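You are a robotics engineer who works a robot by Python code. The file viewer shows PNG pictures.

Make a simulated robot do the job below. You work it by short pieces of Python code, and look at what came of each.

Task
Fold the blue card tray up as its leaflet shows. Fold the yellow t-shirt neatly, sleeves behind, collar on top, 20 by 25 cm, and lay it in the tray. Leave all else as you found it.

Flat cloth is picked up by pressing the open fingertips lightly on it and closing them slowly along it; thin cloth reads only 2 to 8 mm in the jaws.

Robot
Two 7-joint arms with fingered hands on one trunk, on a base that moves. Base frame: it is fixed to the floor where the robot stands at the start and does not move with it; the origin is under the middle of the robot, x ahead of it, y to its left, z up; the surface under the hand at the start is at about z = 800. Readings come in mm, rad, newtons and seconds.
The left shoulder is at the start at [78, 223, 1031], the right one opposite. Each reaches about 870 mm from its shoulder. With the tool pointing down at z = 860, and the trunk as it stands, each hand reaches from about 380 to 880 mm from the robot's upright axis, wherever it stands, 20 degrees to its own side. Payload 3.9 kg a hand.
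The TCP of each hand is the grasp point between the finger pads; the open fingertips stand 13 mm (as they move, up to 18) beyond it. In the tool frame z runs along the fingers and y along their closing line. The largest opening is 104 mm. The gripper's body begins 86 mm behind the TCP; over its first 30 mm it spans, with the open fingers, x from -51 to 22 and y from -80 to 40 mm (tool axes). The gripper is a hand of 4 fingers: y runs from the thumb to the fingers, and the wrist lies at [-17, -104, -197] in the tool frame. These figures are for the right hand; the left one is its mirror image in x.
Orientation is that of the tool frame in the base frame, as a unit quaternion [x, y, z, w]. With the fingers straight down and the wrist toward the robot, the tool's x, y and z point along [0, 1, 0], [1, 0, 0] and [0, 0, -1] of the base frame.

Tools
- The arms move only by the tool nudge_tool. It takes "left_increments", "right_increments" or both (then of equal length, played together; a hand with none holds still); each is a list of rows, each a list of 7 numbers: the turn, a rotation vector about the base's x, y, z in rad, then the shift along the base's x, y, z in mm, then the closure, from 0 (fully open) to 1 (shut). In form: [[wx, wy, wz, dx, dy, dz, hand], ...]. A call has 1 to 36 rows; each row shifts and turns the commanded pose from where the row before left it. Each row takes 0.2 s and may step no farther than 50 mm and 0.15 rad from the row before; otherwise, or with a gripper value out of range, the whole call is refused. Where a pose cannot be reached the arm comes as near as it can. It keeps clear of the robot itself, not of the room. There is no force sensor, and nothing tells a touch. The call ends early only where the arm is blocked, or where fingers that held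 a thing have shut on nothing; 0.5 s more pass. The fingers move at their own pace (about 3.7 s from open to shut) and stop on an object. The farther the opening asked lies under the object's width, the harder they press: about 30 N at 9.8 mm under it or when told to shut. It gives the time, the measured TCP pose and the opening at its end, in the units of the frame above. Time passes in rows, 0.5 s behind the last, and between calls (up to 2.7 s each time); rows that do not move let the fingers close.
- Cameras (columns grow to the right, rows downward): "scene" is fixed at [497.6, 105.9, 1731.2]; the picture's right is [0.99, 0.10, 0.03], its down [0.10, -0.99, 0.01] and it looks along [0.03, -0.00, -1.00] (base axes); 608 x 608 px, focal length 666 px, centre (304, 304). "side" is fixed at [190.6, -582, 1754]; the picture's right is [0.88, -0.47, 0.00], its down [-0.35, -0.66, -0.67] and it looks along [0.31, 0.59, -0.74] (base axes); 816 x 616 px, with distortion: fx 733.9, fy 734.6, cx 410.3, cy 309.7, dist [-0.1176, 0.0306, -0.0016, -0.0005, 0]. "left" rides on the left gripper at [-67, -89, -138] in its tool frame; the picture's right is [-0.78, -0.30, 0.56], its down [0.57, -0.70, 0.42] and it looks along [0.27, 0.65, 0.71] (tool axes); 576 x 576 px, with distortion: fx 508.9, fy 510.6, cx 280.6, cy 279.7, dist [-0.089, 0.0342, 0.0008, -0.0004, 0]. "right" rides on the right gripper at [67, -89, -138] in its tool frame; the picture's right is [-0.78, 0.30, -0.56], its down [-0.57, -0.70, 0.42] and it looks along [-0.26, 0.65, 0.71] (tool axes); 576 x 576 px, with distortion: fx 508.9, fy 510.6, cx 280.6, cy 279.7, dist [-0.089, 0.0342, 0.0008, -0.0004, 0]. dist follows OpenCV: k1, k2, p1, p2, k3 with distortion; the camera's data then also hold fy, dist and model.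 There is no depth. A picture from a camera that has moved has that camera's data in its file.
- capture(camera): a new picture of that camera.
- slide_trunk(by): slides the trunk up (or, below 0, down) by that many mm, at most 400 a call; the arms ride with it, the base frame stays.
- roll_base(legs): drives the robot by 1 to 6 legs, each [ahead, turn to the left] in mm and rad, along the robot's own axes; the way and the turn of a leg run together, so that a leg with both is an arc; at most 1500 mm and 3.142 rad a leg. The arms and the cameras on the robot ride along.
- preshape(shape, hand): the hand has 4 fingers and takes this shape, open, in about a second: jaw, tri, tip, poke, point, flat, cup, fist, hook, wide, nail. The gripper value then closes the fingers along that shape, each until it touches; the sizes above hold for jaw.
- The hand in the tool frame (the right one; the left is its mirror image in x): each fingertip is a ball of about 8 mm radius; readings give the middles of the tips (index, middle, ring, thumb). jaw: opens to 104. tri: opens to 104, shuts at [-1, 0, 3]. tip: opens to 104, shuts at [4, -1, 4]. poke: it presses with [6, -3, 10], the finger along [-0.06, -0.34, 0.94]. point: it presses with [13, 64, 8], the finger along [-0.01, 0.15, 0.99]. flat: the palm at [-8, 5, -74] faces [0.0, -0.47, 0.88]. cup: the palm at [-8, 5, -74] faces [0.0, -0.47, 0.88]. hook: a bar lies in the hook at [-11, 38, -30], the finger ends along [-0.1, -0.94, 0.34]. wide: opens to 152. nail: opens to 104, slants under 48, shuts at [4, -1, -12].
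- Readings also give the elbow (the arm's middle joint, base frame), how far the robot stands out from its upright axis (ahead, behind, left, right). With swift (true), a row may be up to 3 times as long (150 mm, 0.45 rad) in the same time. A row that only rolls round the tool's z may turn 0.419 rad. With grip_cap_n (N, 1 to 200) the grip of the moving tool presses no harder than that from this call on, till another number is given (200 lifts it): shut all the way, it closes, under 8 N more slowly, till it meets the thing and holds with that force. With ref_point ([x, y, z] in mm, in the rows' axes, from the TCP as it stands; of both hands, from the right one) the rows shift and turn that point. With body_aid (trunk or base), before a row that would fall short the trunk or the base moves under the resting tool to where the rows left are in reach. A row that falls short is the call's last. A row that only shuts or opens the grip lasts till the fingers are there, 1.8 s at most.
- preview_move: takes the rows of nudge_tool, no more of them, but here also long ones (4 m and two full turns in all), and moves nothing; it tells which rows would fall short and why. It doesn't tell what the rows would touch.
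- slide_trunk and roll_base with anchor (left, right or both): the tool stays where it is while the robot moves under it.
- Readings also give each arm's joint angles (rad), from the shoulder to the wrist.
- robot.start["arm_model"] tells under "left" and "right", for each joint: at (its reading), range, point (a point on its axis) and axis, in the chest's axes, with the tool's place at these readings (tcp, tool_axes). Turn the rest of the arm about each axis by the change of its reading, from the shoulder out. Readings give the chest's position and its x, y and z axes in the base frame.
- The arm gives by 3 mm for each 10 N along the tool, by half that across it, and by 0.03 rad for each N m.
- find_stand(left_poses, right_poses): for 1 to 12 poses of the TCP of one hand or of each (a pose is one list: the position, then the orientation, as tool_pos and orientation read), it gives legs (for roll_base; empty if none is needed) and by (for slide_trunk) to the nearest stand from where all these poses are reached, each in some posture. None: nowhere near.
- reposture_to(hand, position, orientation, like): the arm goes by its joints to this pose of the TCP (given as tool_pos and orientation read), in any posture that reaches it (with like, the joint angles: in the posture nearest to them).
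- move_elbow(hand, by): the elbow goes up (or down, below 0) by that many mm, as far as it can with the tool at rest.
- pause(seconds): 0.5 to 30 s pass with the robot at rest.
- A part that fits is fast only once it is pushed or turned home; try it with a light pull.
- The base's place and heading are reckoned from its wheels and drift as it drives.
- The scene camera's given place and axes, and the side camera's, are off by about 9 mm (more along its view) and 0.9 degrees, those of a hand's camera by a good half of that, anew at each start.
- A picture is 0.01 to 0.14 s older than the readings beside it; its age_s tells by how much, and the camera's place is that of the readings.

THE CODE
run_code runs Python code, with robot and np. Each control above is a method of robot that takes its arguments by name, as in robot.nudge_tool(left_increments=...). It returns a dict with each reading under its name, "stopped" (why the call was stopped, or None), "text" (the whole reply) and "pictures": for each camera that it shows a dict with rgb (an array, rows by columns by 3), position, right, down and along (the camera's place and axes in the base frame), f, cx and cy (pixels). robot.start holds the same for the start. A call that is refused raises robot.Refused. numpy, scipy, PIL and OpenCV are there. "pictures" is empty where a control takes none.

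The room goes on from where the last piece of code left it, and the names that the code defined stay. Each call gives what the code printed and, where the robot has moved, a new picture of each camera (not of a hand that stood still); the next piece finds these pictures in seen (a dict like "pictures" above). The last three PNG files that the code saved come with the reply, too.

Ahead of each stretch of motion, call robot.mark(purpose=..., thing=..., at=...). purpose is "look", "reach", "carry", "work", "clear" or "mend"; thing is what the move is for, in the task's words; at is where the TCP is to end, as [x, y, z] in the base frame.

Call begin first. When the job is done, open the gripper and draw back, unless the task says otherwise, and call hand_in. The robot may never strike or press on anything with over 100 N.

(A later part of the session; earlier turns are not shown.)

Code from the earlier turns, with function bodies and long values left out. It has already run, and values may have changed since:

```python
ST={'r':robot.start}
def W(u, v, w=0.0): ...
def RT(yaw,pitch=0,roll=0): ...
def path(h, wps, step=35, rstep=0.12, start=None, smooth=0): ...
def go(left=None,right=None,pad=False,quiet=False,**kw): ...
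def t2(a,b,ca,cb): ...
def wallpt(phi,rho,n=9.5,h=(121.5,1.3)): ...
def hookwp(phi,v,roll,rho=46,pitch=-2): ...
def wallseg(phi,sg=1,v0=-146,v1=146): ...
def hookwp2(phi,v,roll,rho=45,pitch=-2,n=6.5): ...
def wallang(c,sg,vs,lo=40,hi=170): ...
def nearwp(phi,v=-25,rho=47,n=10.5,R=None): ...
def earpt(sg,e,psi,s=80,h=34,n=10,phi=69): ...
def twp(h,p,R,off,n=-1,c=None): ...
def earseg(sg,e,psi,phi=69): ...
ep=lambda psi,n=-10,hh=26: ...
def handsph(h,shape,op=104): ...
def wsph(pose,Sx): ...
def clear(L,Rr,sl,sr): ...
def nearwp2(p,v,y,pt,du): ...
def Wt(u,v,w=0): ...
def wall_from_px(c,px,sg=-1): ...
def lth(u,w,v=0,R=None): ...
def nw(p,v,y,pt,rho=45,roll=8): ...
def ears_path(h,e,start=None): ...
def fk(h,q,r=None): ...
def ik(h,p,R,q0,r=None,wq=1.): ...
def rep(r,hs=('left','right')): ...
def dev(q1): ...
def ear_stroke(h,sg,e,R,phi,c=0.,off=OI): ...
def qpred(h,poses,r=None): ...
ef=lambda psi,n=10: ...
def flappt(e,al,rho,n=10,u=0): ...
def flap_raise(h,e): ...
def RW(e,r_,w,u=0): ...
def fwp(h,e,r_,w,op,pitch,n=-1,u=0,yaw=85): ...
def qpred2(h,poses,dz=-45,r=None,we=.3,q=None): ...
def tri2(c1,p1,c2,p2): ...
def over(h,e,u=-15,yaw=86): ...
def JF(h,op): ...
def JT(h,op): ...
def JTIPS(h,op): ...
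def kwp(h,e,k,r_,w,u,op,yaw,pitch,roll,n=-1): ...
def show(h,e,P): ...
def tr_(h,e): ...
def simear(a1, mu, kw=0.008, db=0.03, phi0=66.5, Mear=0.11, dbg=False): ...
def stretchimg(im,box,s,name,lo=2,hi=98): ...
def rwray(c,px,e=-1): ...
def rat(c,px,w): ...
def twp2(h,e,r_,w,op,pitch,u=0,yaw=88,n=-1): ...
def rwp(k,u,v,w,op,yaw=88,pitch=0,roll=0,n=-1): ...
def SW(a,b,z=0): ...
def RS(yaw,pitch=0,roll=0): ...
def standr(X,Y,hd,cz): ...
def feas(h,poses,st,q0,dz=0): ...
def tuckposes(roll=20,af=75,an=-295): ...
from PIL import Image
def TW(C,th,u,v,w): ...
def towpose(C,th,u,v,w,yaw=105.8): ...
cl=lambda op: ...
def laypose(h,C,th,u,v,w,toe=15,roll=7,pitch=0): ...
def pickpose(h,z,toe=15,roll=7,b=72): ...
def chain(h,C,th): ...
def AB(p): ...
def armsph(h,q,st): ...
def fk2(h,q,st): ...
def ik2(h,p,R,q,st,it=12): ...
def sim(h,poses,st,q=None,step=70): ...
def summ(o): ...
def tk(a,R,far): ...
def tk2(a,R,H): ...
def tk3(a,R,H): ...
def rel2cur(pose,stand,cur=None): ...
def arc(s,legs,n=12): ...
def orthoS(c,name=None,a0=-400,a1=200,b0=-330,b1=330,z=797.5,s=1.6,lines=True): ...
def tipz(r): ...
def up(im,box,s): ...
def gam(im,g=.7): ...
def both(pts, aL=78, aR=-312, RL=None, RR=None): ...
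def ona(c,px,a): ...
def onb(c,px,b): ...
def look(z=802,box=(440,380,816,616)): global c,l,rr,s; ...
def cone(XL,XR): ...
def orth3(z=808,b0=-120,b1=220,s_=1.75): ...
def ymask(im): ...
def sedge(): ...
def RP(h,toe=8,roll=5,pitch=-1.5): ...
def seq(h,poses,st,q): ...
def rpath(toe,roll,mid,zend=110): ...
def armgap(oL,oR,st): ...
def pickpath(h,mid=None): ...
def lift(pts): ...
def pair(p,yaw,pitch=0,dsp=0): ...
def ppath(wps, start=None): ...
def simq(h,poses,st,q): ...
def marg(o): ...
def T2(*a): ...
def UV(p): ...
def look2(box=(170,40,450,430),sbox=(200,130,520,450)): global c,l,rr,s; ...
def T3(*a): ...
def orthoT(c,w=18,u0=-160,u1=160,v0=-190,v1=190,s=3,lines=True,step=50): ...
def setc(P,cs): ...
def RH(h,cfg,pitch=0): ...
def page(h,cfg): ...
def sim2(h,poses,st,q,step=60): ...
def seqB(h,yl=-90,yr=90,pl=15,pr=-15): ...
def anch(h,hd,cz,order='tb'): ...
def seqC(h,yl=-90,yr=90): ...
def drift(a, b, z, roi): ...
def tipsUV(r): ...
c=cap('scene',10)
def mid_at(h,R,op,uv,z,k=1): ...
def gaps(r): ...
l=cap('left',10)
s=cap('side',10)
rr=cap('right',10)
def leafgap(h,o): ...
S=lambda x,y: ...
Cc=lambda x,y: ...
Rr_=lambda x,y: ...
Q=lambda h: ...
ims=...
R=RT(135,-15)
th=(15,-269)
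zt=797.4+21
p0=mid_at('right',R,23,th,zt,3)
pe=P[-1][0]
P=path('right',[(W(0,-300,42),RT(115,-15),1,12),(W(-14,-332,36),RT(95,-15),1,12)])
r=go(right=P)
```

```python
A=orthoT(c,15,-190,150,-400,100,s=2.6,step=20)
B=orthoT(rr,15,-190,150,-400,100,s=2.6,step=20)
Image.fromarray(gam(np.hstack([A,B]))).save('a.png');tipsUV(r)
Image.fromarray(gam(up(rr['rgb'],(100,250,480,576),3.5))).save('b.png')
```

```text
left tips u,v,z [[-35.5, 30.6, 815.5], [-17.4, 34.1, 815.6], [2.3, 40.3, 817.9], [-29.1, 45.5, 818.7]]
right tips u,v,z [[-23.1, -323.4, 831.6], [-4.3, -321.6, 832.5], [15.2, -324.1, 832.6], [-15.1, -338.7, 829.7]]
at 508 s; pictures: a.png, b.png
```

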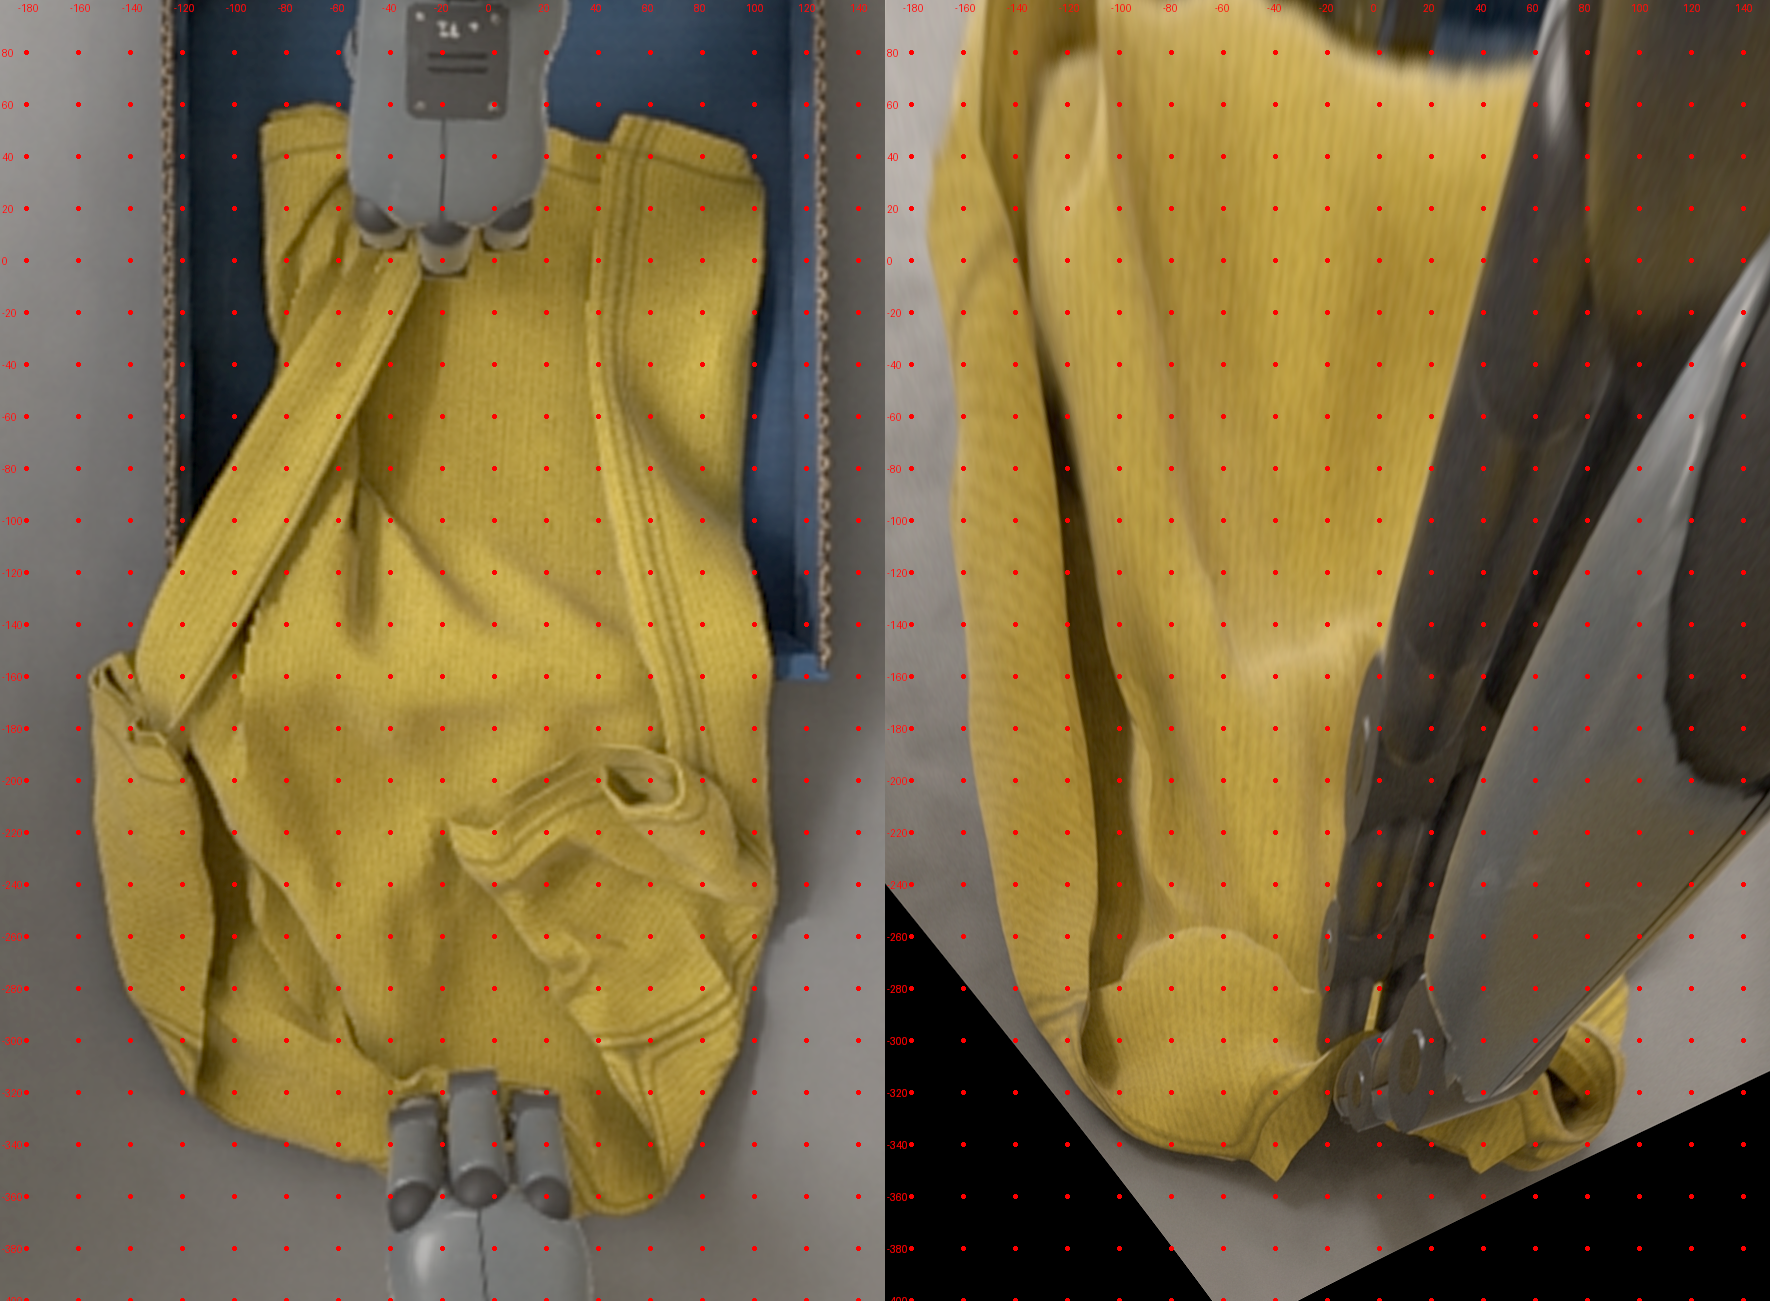

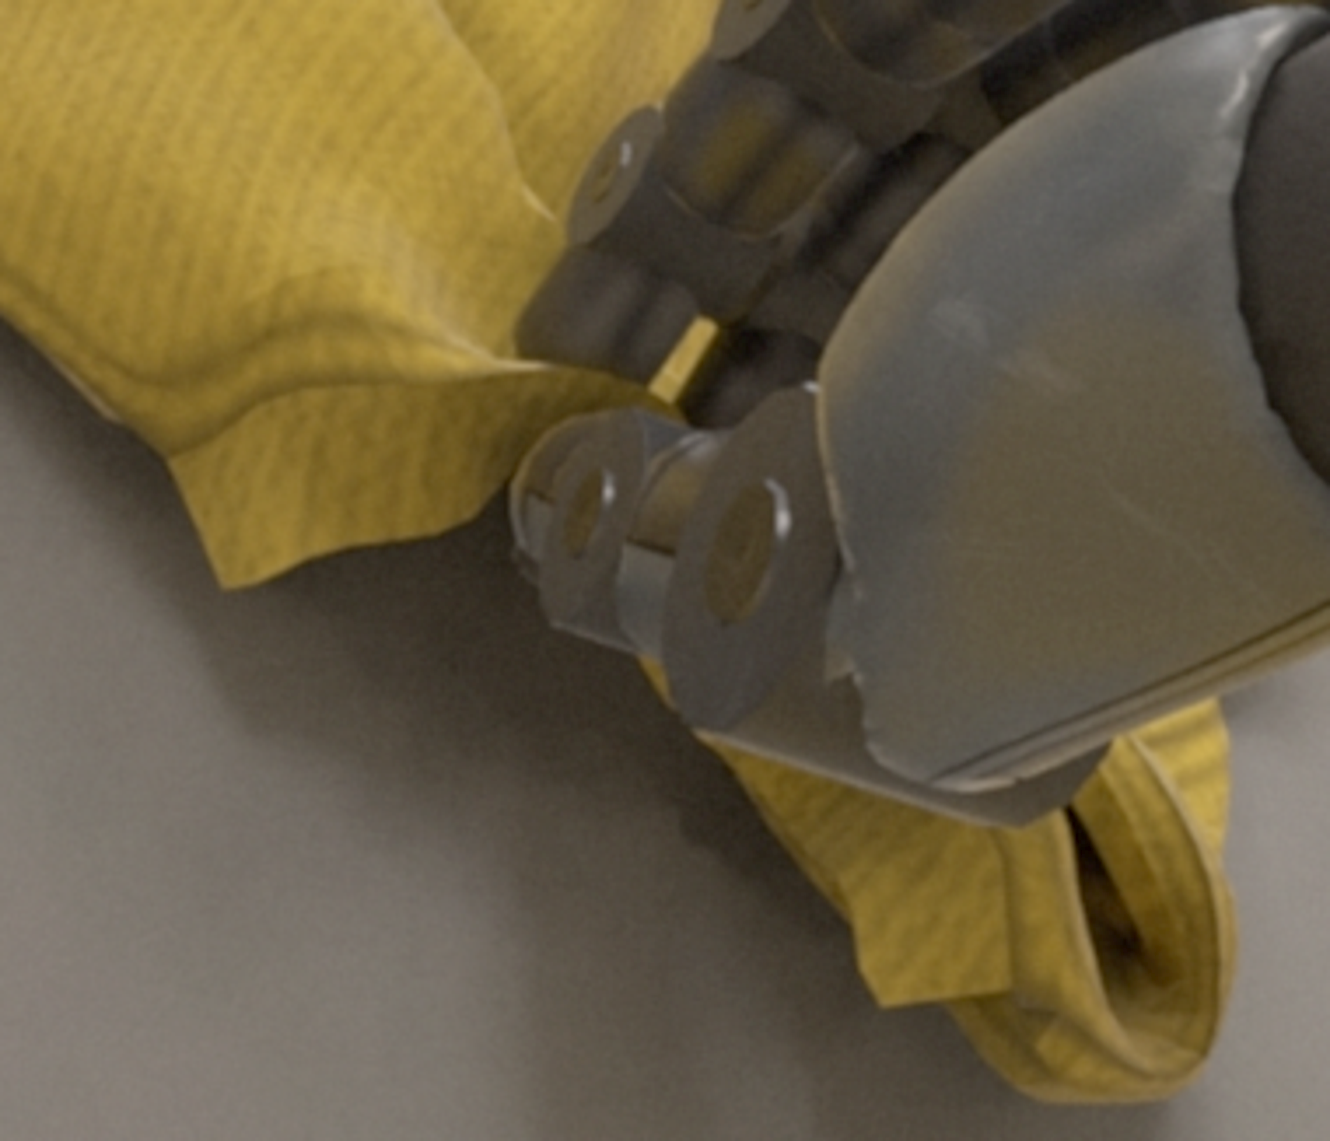

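```python
R=RT(90,-6)
P=path('right',[(W(-12,-340,26),RT(92,-10),1,7),(W(-12,-341,17),R,1,6)])
mid=UV(P[-1][0]+R@JTIPS('right',3)[1]);zm=(P[-1][0]+R@JTIPS('right',3)[1])[2];print(mid,zm)
for op in (8,13,18,23,28,33): P.append([mid_at('right',R,op,mid[:2],zm+1,1),R,cl(op)])
P+=path('right',[(P[-1][0]+[0,0,25],R,cl(36),12),(W(-5,-310,85),RT(100,-12),cl(40),22)],start=P[-1])
robot.mark(purpose='mend',thing='yellow t-shirt: set the neck down',at=W(-5,-310,85).round().tolist())
r=go(right=P);tipsUV(r)
look2((170,240,450,600),(320,300,620,600))
A=orthoT(c,15,-190,150,-400,-100,s=2.6,step=20)
B=orthoT(rr,15,-190,150,-400,-100,s=2.6,step=20)
Image.fromarray(gam(np.hstack([A,B]))).save('c.png')
```

```text
[  -1.4        -331.63118909   13.96266859] 811.3626685879358
right [561.2, -183.1, 879.9] err [ 0.6 -1.5 -2.5] [-0.001  0.    -0.002] open 38.5 q [0.51, 1.62, -0.77, 2.16, 2.27, -0.72, -1.13] elbow [439.1, -582.1, 1190.1]
t 512.2 stopped None chest [73.1, -204.8, 1171.3] []
left tips u,v,z [[-35.4, 30.7, 815.4], [-17.3, 34.2, 815.5], [2.4, 40.4, 817.8], [-29.0, 45.6, 818.6]]
right tips u,v,z [[-18.0, -286.0, 881.8], [1.4, -282.1, 881.8], [22.8, -280.1, 884.5], [0.2, -337.1, 871.7]]
at 512 s; pictures: scene, right, side, a.png, b.png, c.png
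```

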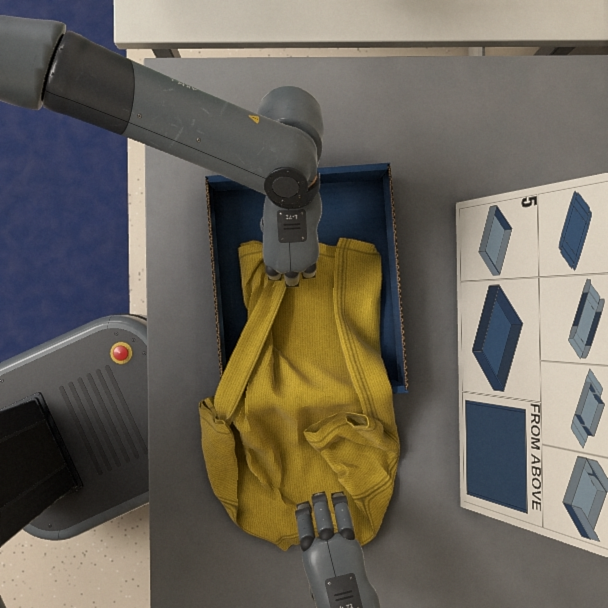

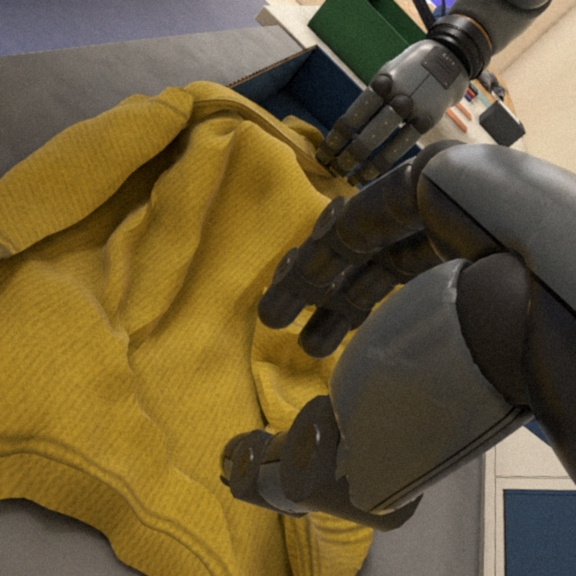

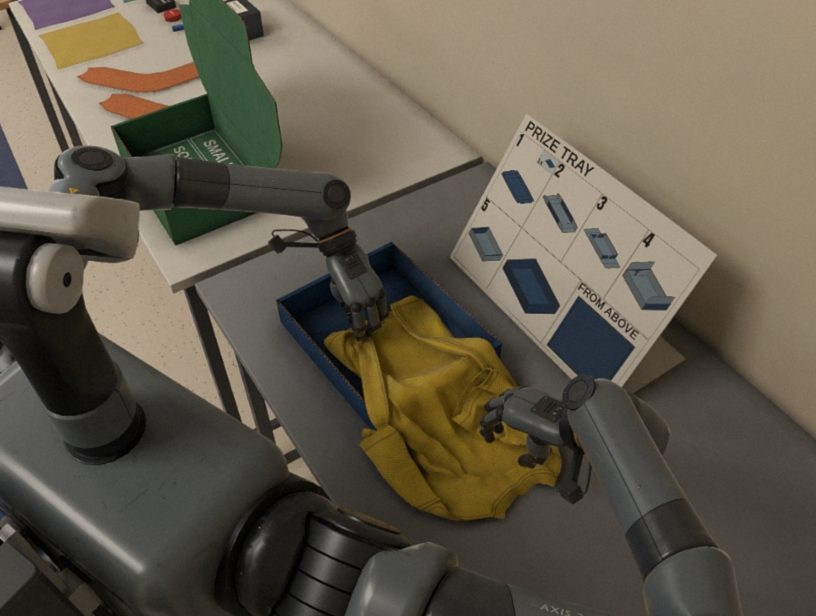

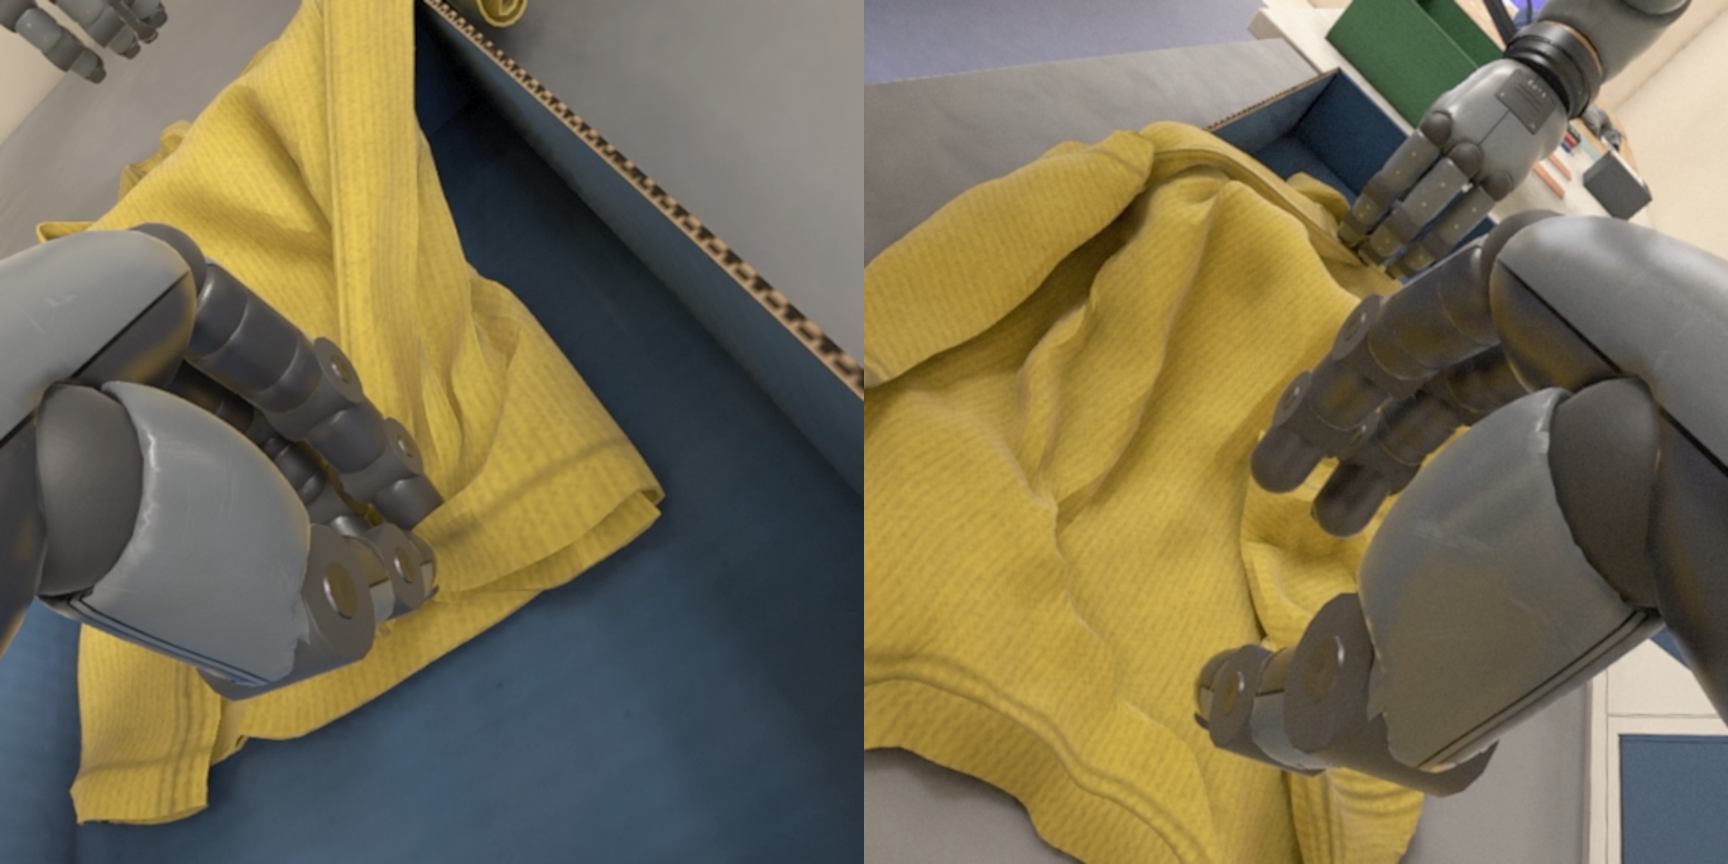

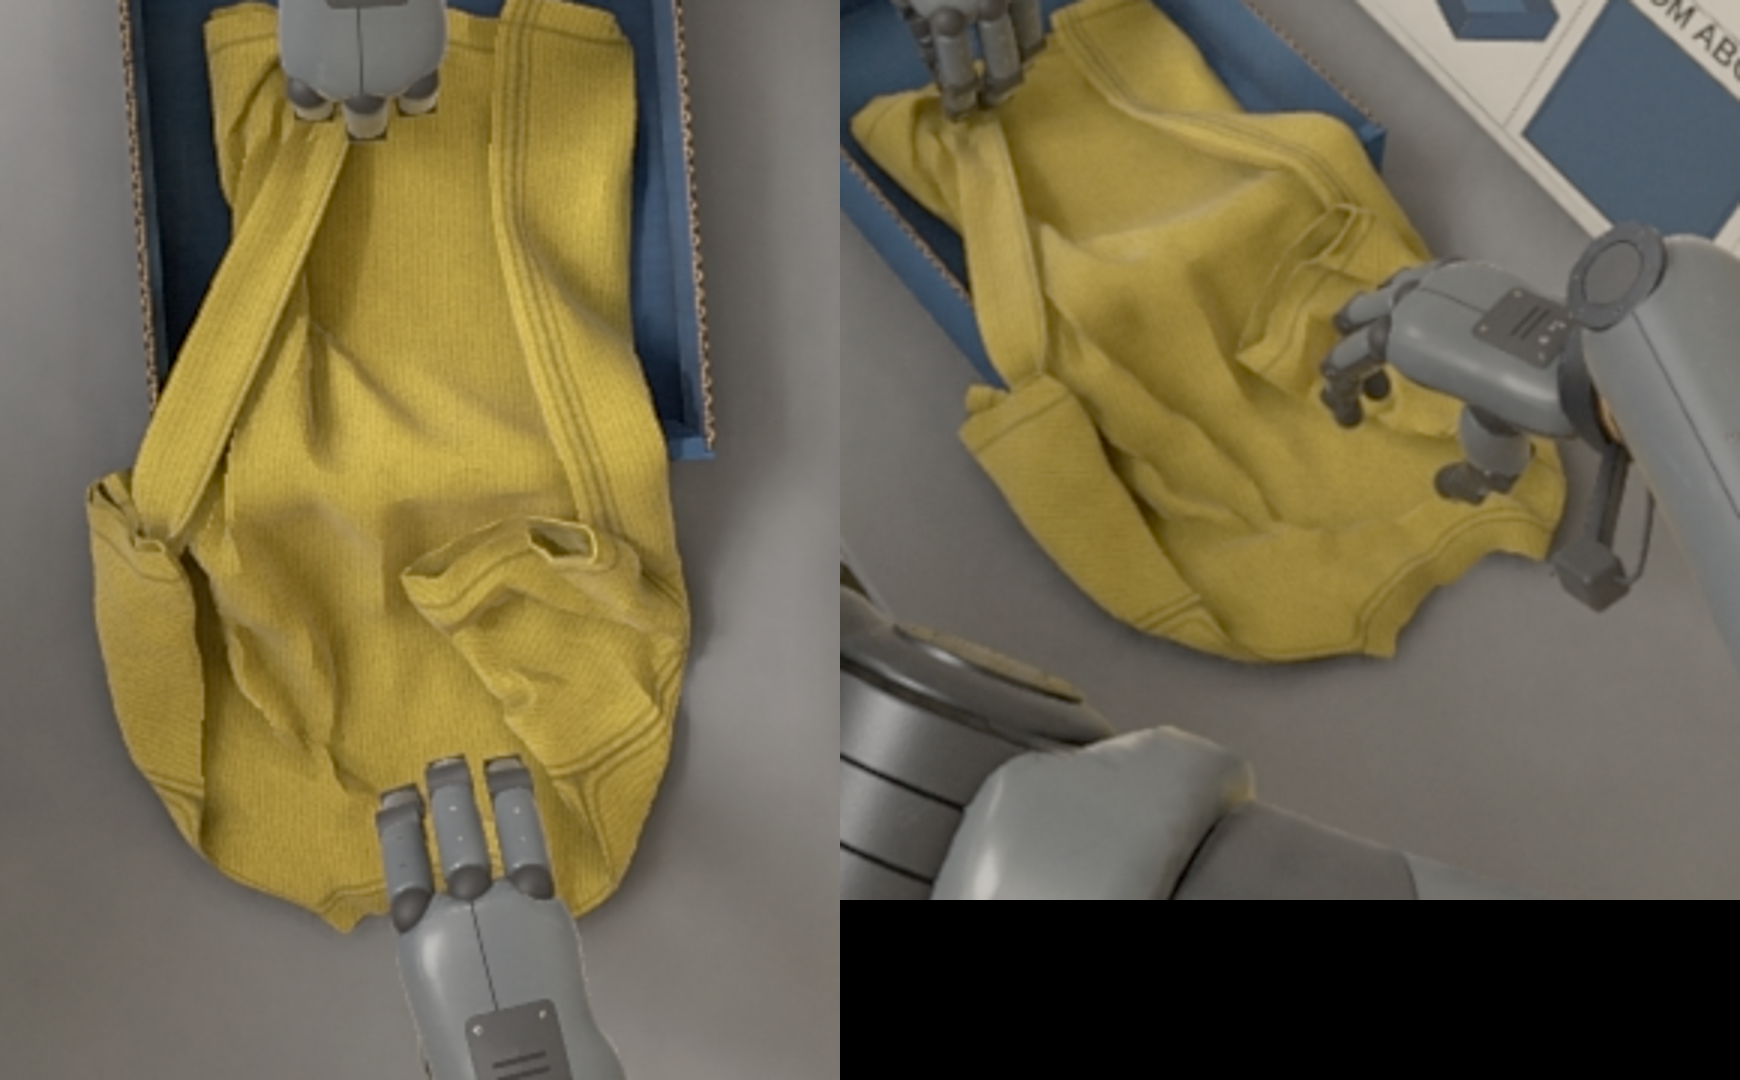

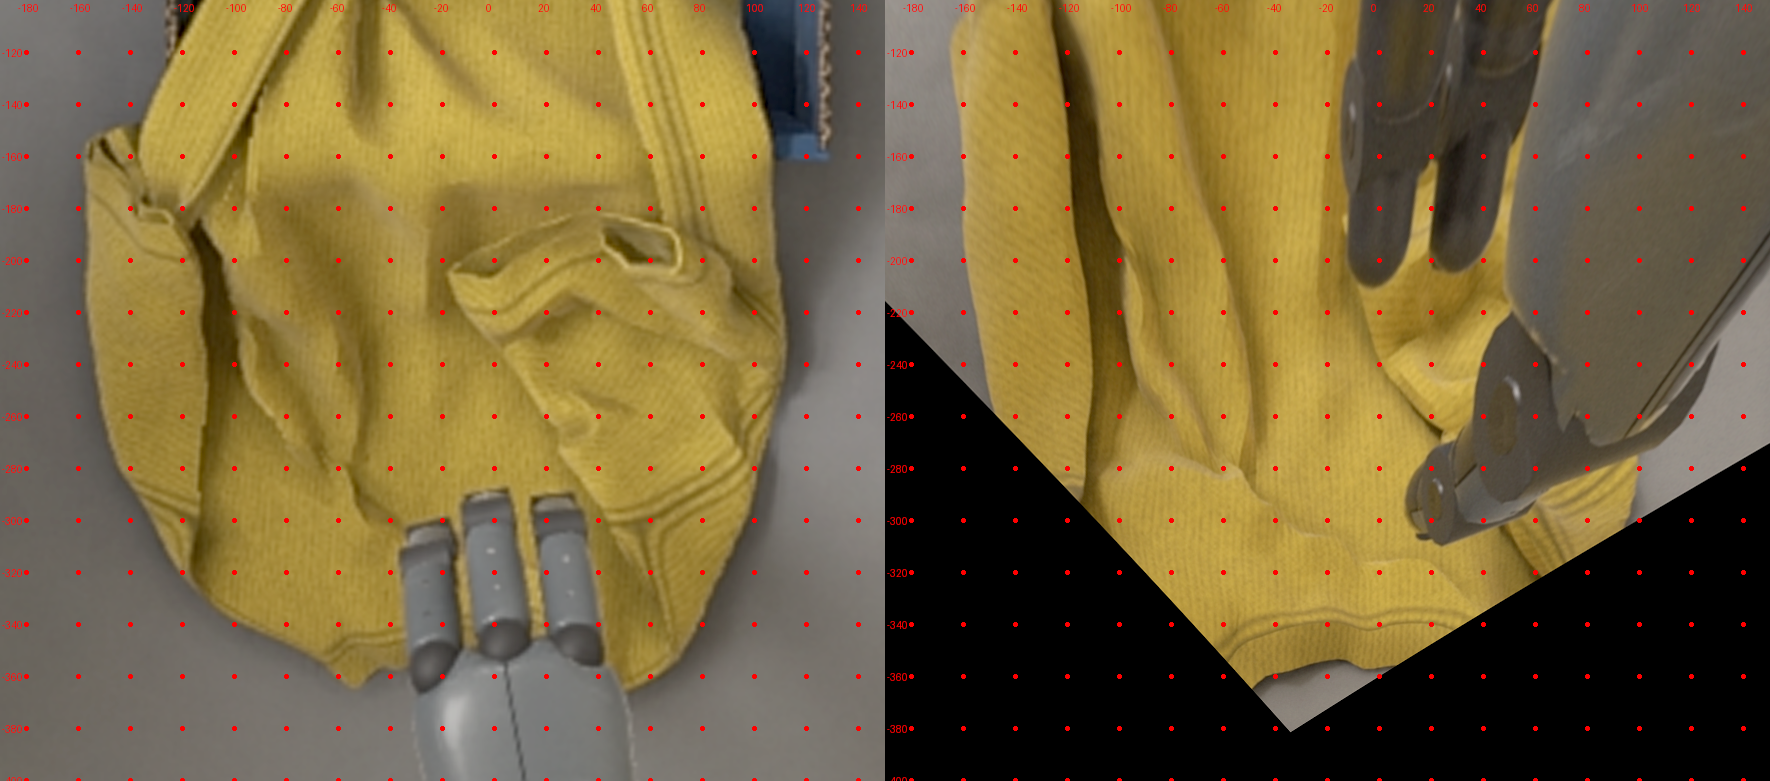

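```python
Image.fromarray(gam(up(s['rgb'],(420,330,530,440),10),.6)).save('a.png')
Image.fromarray(gam(up(c['rgb'],(290,380,410,490),10))).save('b.png')
Image.fromarray(gam(up(l['rgb'],(0,40,220,220),5))).save('c.png')
```

```text
at 512 s; pictures: a.png, b.png, c.png
```

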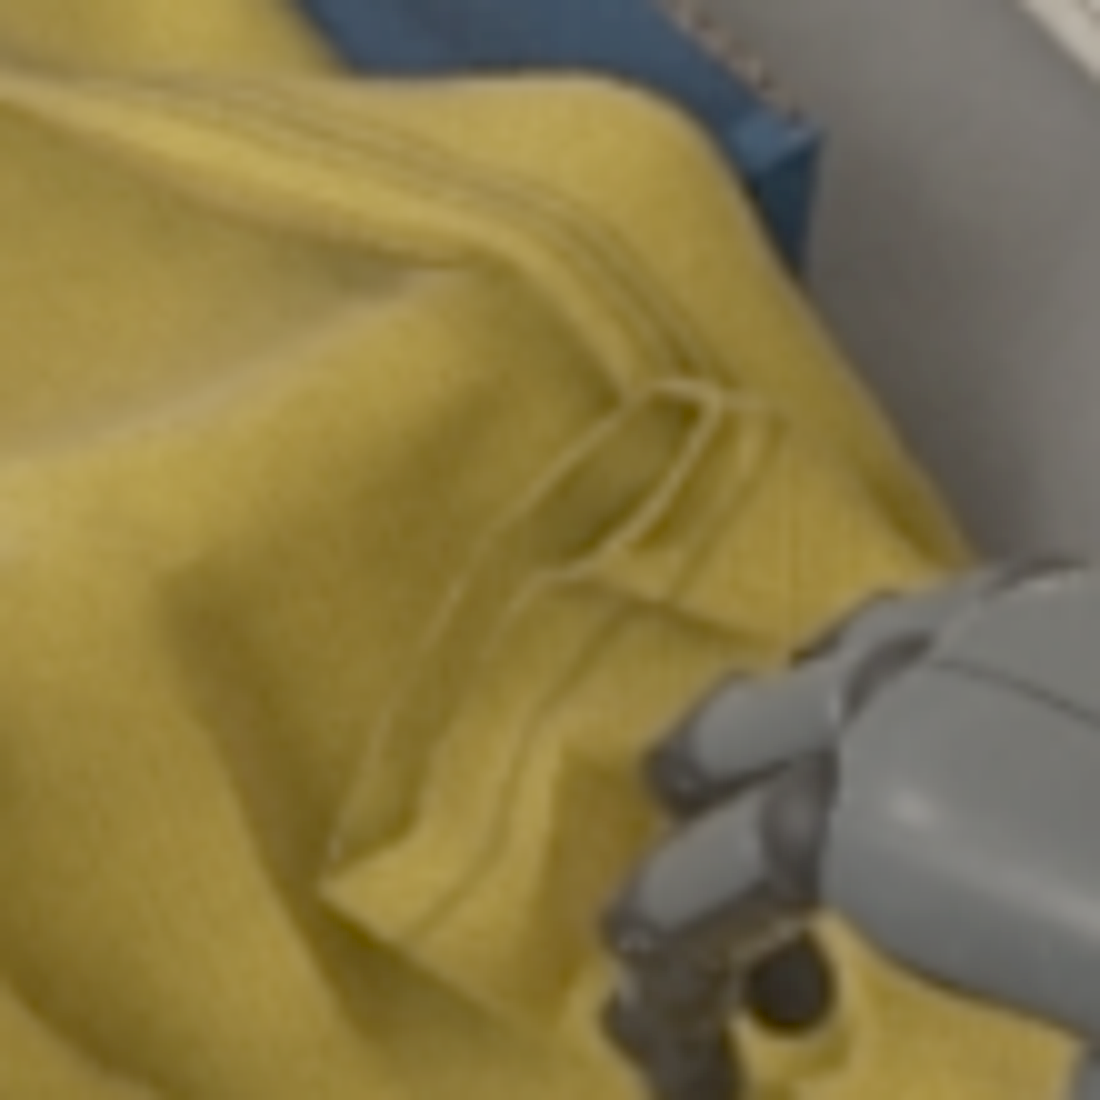

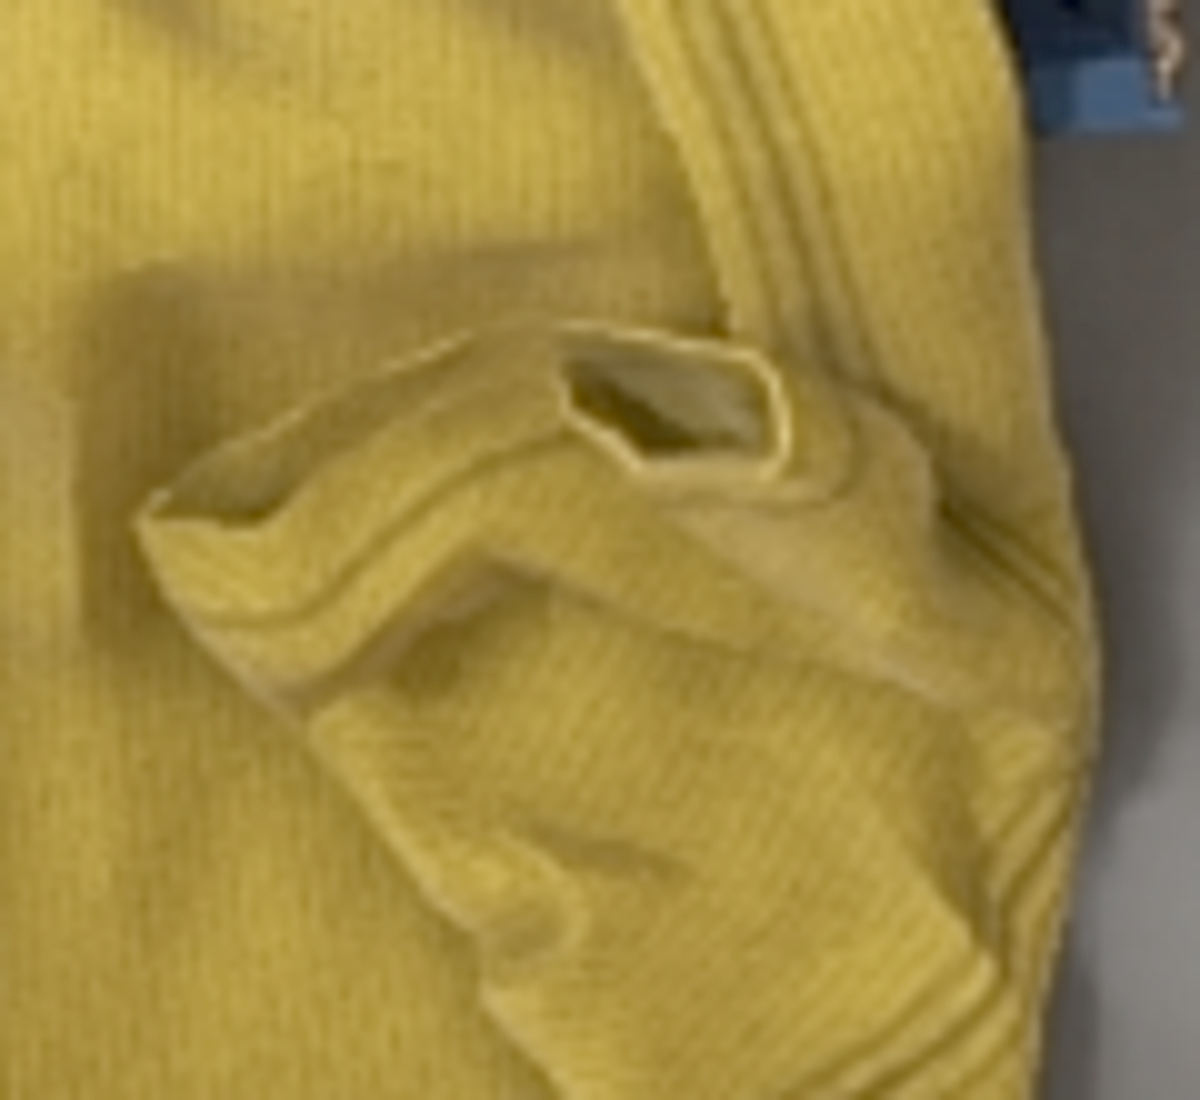

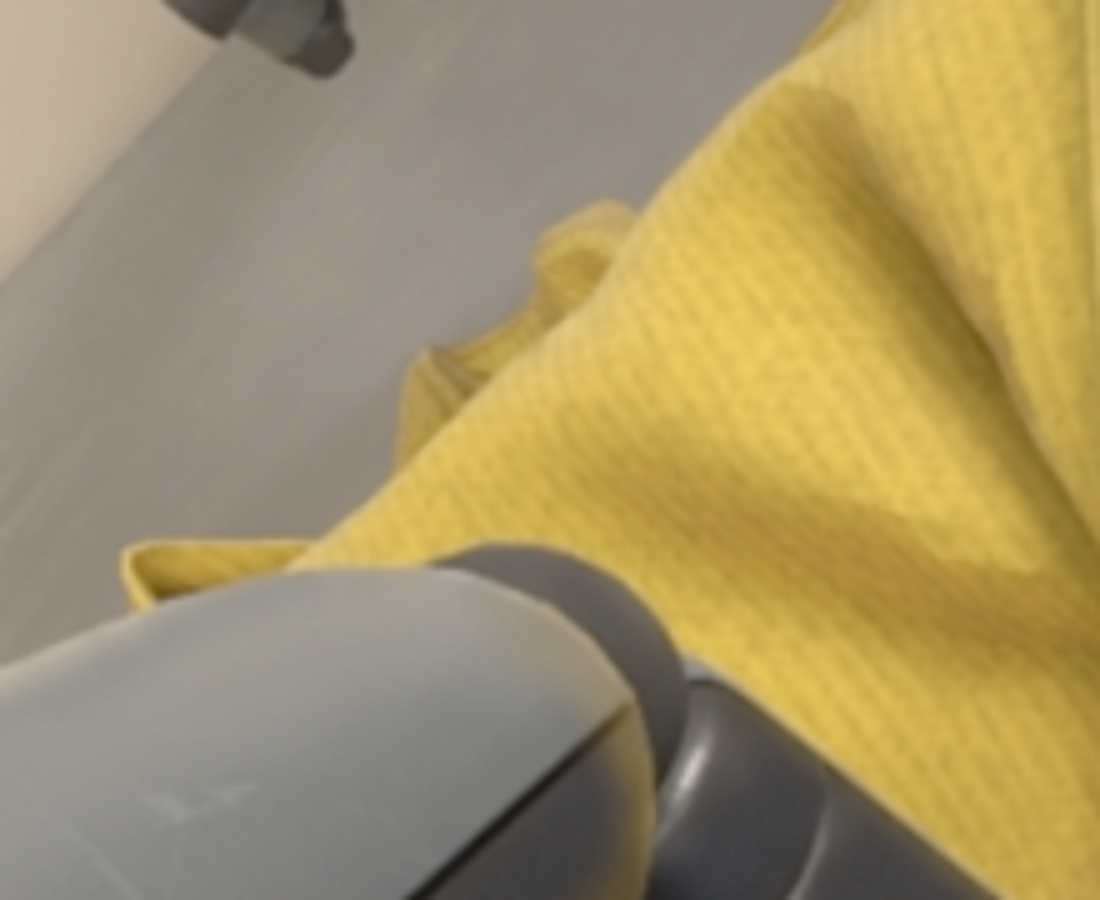

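```python
S=lambda x,y:(s,(420+x/10,330+y/10));Cc=lambda x,y:(c,(290+x/10,380+y/10))
print('upper corner',T3(Cc(140,522),S(322,888)))
print('near rim kink',T3(Cc(262,528),S(415,832)))
print('near rim notch',T3(Cc(565,400),S(545,578)))
print('near rim 2',T3(Cc(640,468),S(620,548)))
print('lower corner near',T3(Cc(778,462),S(716,400)))
print('lower corner far',T3(Cc(760,355),S(655,388)))
print('far rim mid',T3(Cc(540,322),S(490,540)))
print('far rim left',T3(Cc(330,400),S(400,690)))
print('pleat',T3(Cc(482,550),S(560,740)))
print('armpit',T3(Cc(850,385),S(780,408)))
print('flap edge at wall',T3(Cc(690,160),S(490,262)))
```

```text
upper corner ([-17.0, -204.0, 24.0], array([0.2, 0.2]))
near rim kink ([-0.0, -205.0, 27.0], array([0., 0.]))
near rim notch ([40.0, -188.0, 41.0], array([0.9, 0.9]))
near rim 2 ([48.0, -196.0, 51.0], array([1.2, 1.2]))
lower corner near ([65.0, -193.0, 71.0], array([0.4, 0.4]))
lower corner far ([65.0, -181.0, 62.0], array([0.1, 0.1]))
far rim mid ([37.0, -178.0, 41.0], array([0.8, 0.8]))
far rim left ([10.0, -188.0, 35.0], array([0.4, 0.4]))
pleat ([27.0, -209.0, 32.0], array([1.6, 1.6]))
armpit ([80.0, -189.0, 53.0], array([3.4, 3.4]))
flap edge at wall ([55.0, -153.0, 72.0], array([1., 1.]))
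at 512 s; pictures: none, as the robot has not moved
```

```python
print(robot.start['arm_model']['right']['range'])
qL=Q('left')
for yaw in (15,32,50,70,135,160):
  for nm,pts in (('Rcuff',[(0,-225,25),(-70,-265,25)]),('Lcuff',[(-120,-205,60),(-30,-225,110),(80,-255,35)])):
    o2=sim2('right',[(W(*p),RT(yaw,-15)) for p in pts],ST['r'],Q('right'))
    print(yaw,nm,'err',o2[:,7].max().round(1),'q min',o2[:,:7].min(0).round(2),'max',o2[:,:7].max(0).round(2),'gap',min(armgap([np.r_[qL,0]]*len(o2),o2,ST['r'])),min(leafgap('right',o2)))
```

```text
[[-1.15192, 2.96706], [-0.40143, 2.56563], [-2.56563, 2.56563], [0.03491, 2.51327], [-2.86234, 2.86234], [-2.00713, 2.00713], [-3.00197, 3.00197]]
15 Rcuff err 0.3 q min [-0.21  0.69 -1.04  2.21 -0.55 -1.27 -0.88] max [ 0.56  1.69 -0.69  2.39  2.1  -0.26  1.27] gap 190 145
15 Lcuff err 85.4 q min [-1.04 -0.37 -0.96  2.05 -1.03 -1.71 -0.87] max [ 0.51  1.71 -0.    2.48  2.08 -0.45  0.31] gap 175 74
32 Rcuff err 0.2 q min [-0.3   0.85 -1.07  2.26 -0.37 -0.99 -0.84] max [ 0.55  1.67 -0.72  2.44  2.07 -0.24  1.07] gap 181 142
32 Lcuff err 88.8 q min [-1.   -0.37 -0.9   2.1  -0.54 -1.67 -0.97] max [ 0.51  1.71 -0.05  2.48  2.02 -0.43 -0.23] gap 168 70
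50 Rcuff err 0.2 q min [-0.29  1.05 -1.07  2.25 -0.07 -0.7  -0.87] max [ 0.58  1.64 -0.66  2.44  2.08 -0.27  0.84] gap 175 143
50 Lcuff err 91.8 q min [-0.79 -0.37 -0.87  2.09 -0.16 -1.69 -1.03] max [ 0.52  1.69  0.13  2.48  2.03 -0.44 -0.51] gap 156 71
70 Rcuff err 0.1 q min [-0.08  1.3  -1.12  2.24  0.37 -0.48 -0.82] max [ 0.59  1.59 -0.75  2.42  2.01 -0.27  0.52] gap 172 149
70 Lcuff err 89.8 q min [-0.63 -0.37 -0.93  1.97  0.08 -1.8  -1.13] max [ 0.54  1.68  0.29  2.48  1.88 -0.39 -0.67] gap 167 75
135 Rcuff err 0.0 q min [ 0.56  1.02 -0.9   1.66  2.13 -1.28 -1.47] max [ 0.75  1.46 -0.79  2.06  2.22 -0.87 -1.2 ] gap 160 103
135 Lcuff err 0.1 q min [ 0.54  0.93 -0.93  1.29  2.05 -1.49 -1.62] max [ 0.87  1.53 -0.79  2.19  2.23 -0.8  -1.15] gap 156 42
160 Rcuff err 0.0 q min [ 0.56  0.83 -0.97  1.43  2.1  -1.65 -1.73] max [ 0.9   1.48 -0.78  2.05  2.24 -0.9  -1.22] gap 164 81
160 Lcuff err 0.3 q min [ 0.55  0.71 -0.97  1.    2.07 -1.85 -1.94] max [ 1.03  1.53 -0.78  2.14  2.25 -0.85 -1.19] gap 167 16
at 512 s; pictures: none, as the robot has not moved
```

```python
def lowgap(h,pose):
    A,ra=wsph(pose,handsph(h,'jaw',104*(1-pose[2])));U=UV(A)
    # distance to near wall top box (cloth on top)
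    d=np.c_[np.maximum(np.abs(U[:,0]+1)-125,0),np.maximum(np.abs(U[:,1]+150)-7,0),np.maximum(U[:,2]-66,0)]
    return round(float((np.linalg.norm(d,axis=1)-ra).min()),1),round(float((U[:,2]-ra).min()),1)
def pinchpose(h,R,op,uv,w,k):
    T=JTIPS(h,max(op,3));off=T[3] if k=='thumb' else (T[0]+T[1])/2 if k=='fing' else ((T[0]+T[1])/2+T[3])/2
    return [W(uv[0],uv[1],w)-R@off,R,cl(op)]
def showtips(h,p): print(UV(p[0]+JTIPS(h,104*(1-p[2]))@p[1].T).round(1).tolist())
for pit in (-15,-22):
    R=RT(115,pit)
    for op in (26,3):
        p=pinchpose('right',R,op,(7,-191),30,'fing');print(pit,op,lowgap('right',p));showtips('right',p)
```

```text
-15 26 (1.8, 13.9)
[[-1.9, -195.2, 29.3], [15.9, -186.8, 30.7], [35.6, -176.2, 35.0], [22.9, -227.1, 21.7]]
-15 3 (-5.2, 19.9)
[[-1.9, -195.2, 29.3], [15.9, -186.8, 30.7], [35.6, -176.2, 35.0], [13.6, -207.0, 27.7]]
-22 26 (5.9, 9.0)
[[-1.9, -195.1, 29.3], [15.9, -186.9, 30.7], [35.9, -176.8, 35.1], [22.4, -225.9, 17.0]]
-22 3 (-0.5, 17.6)
[[-1.9, -195.1, 29.3], [15.9, -186.9, 30.7], [35.9, -176.8, 35.1], [13.4, -206.6, 25.6]]
at 512 s; pictures: none, as the robot has not moved
```

```python
R=RT(108,-22);f=(2,-194)
p0=pinchpose('right',R,26,f,29,'fing');print(lowgap('right',p0));showtips('right',p0)
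P=path('right',[(p0[0]+W(3,-12,34)-W(0,0,0),R,cl(26),24),(p0[0],R,cl(26),9)],smooth=1)
for op in (22,18,14,10,6,3,0): P.append(pinchpose('right',R,op,f,29,'fing'))
print(lowgap('right',P[-1]))
P+=[P[-1]]*2;pe=P[-1][0]
P+=path('right',[(pe+W(-14,-12,14)-W(0,0,0),R,1,8)],start=P[-1])
robot.mark(purpose='mend',thing='yellow t-shirt: pinch the right cuff',at=pe.round().tolist())
r=go(right=P);tipsUV(r);gaps(r)
look2((170,240,450,600),(320,300,620,600))
```

```text
(12.5, 8.0)
[[-7.3, -197.0, 28.3], [11.3, -191.0, 29.7], [32.4, -183.4, 34.1], [13.0, -230.5, 16.0]]
(5.5, 17.2)
right [543.8, -90.4, 839.0] err [ 0.1 -1.8 -2.5] [-0.004 -0.003 -0.001] open 6.1 q [0.59, 1.25, -0.87, 1.95, 2.21, -0.78, -1.24] elbow [476.0, -529.0, 1101.9]
t 517.1 stopped None chest [73.0, -204.9, 1171.2] []
left tips u,v,z [[-35.4, 30.7, 815.4], [-17.3, 34.2, 815.5], [2.4, 40.4, 817.8], [-29.0, 45.6, 818.6]]
right tips u,v,z [[-20.3, -209.8, 839.3], [-2.5, -204.0, 839.1], [17.0, -202.2, 841.0], [-9.7, -221.6, 836.4]]
left gaps [0.5 0.6] 2.9
right gaps [0.1 3.2] 6.1
at 518 s; pictures: scene, right, side, a.png, b.png
```

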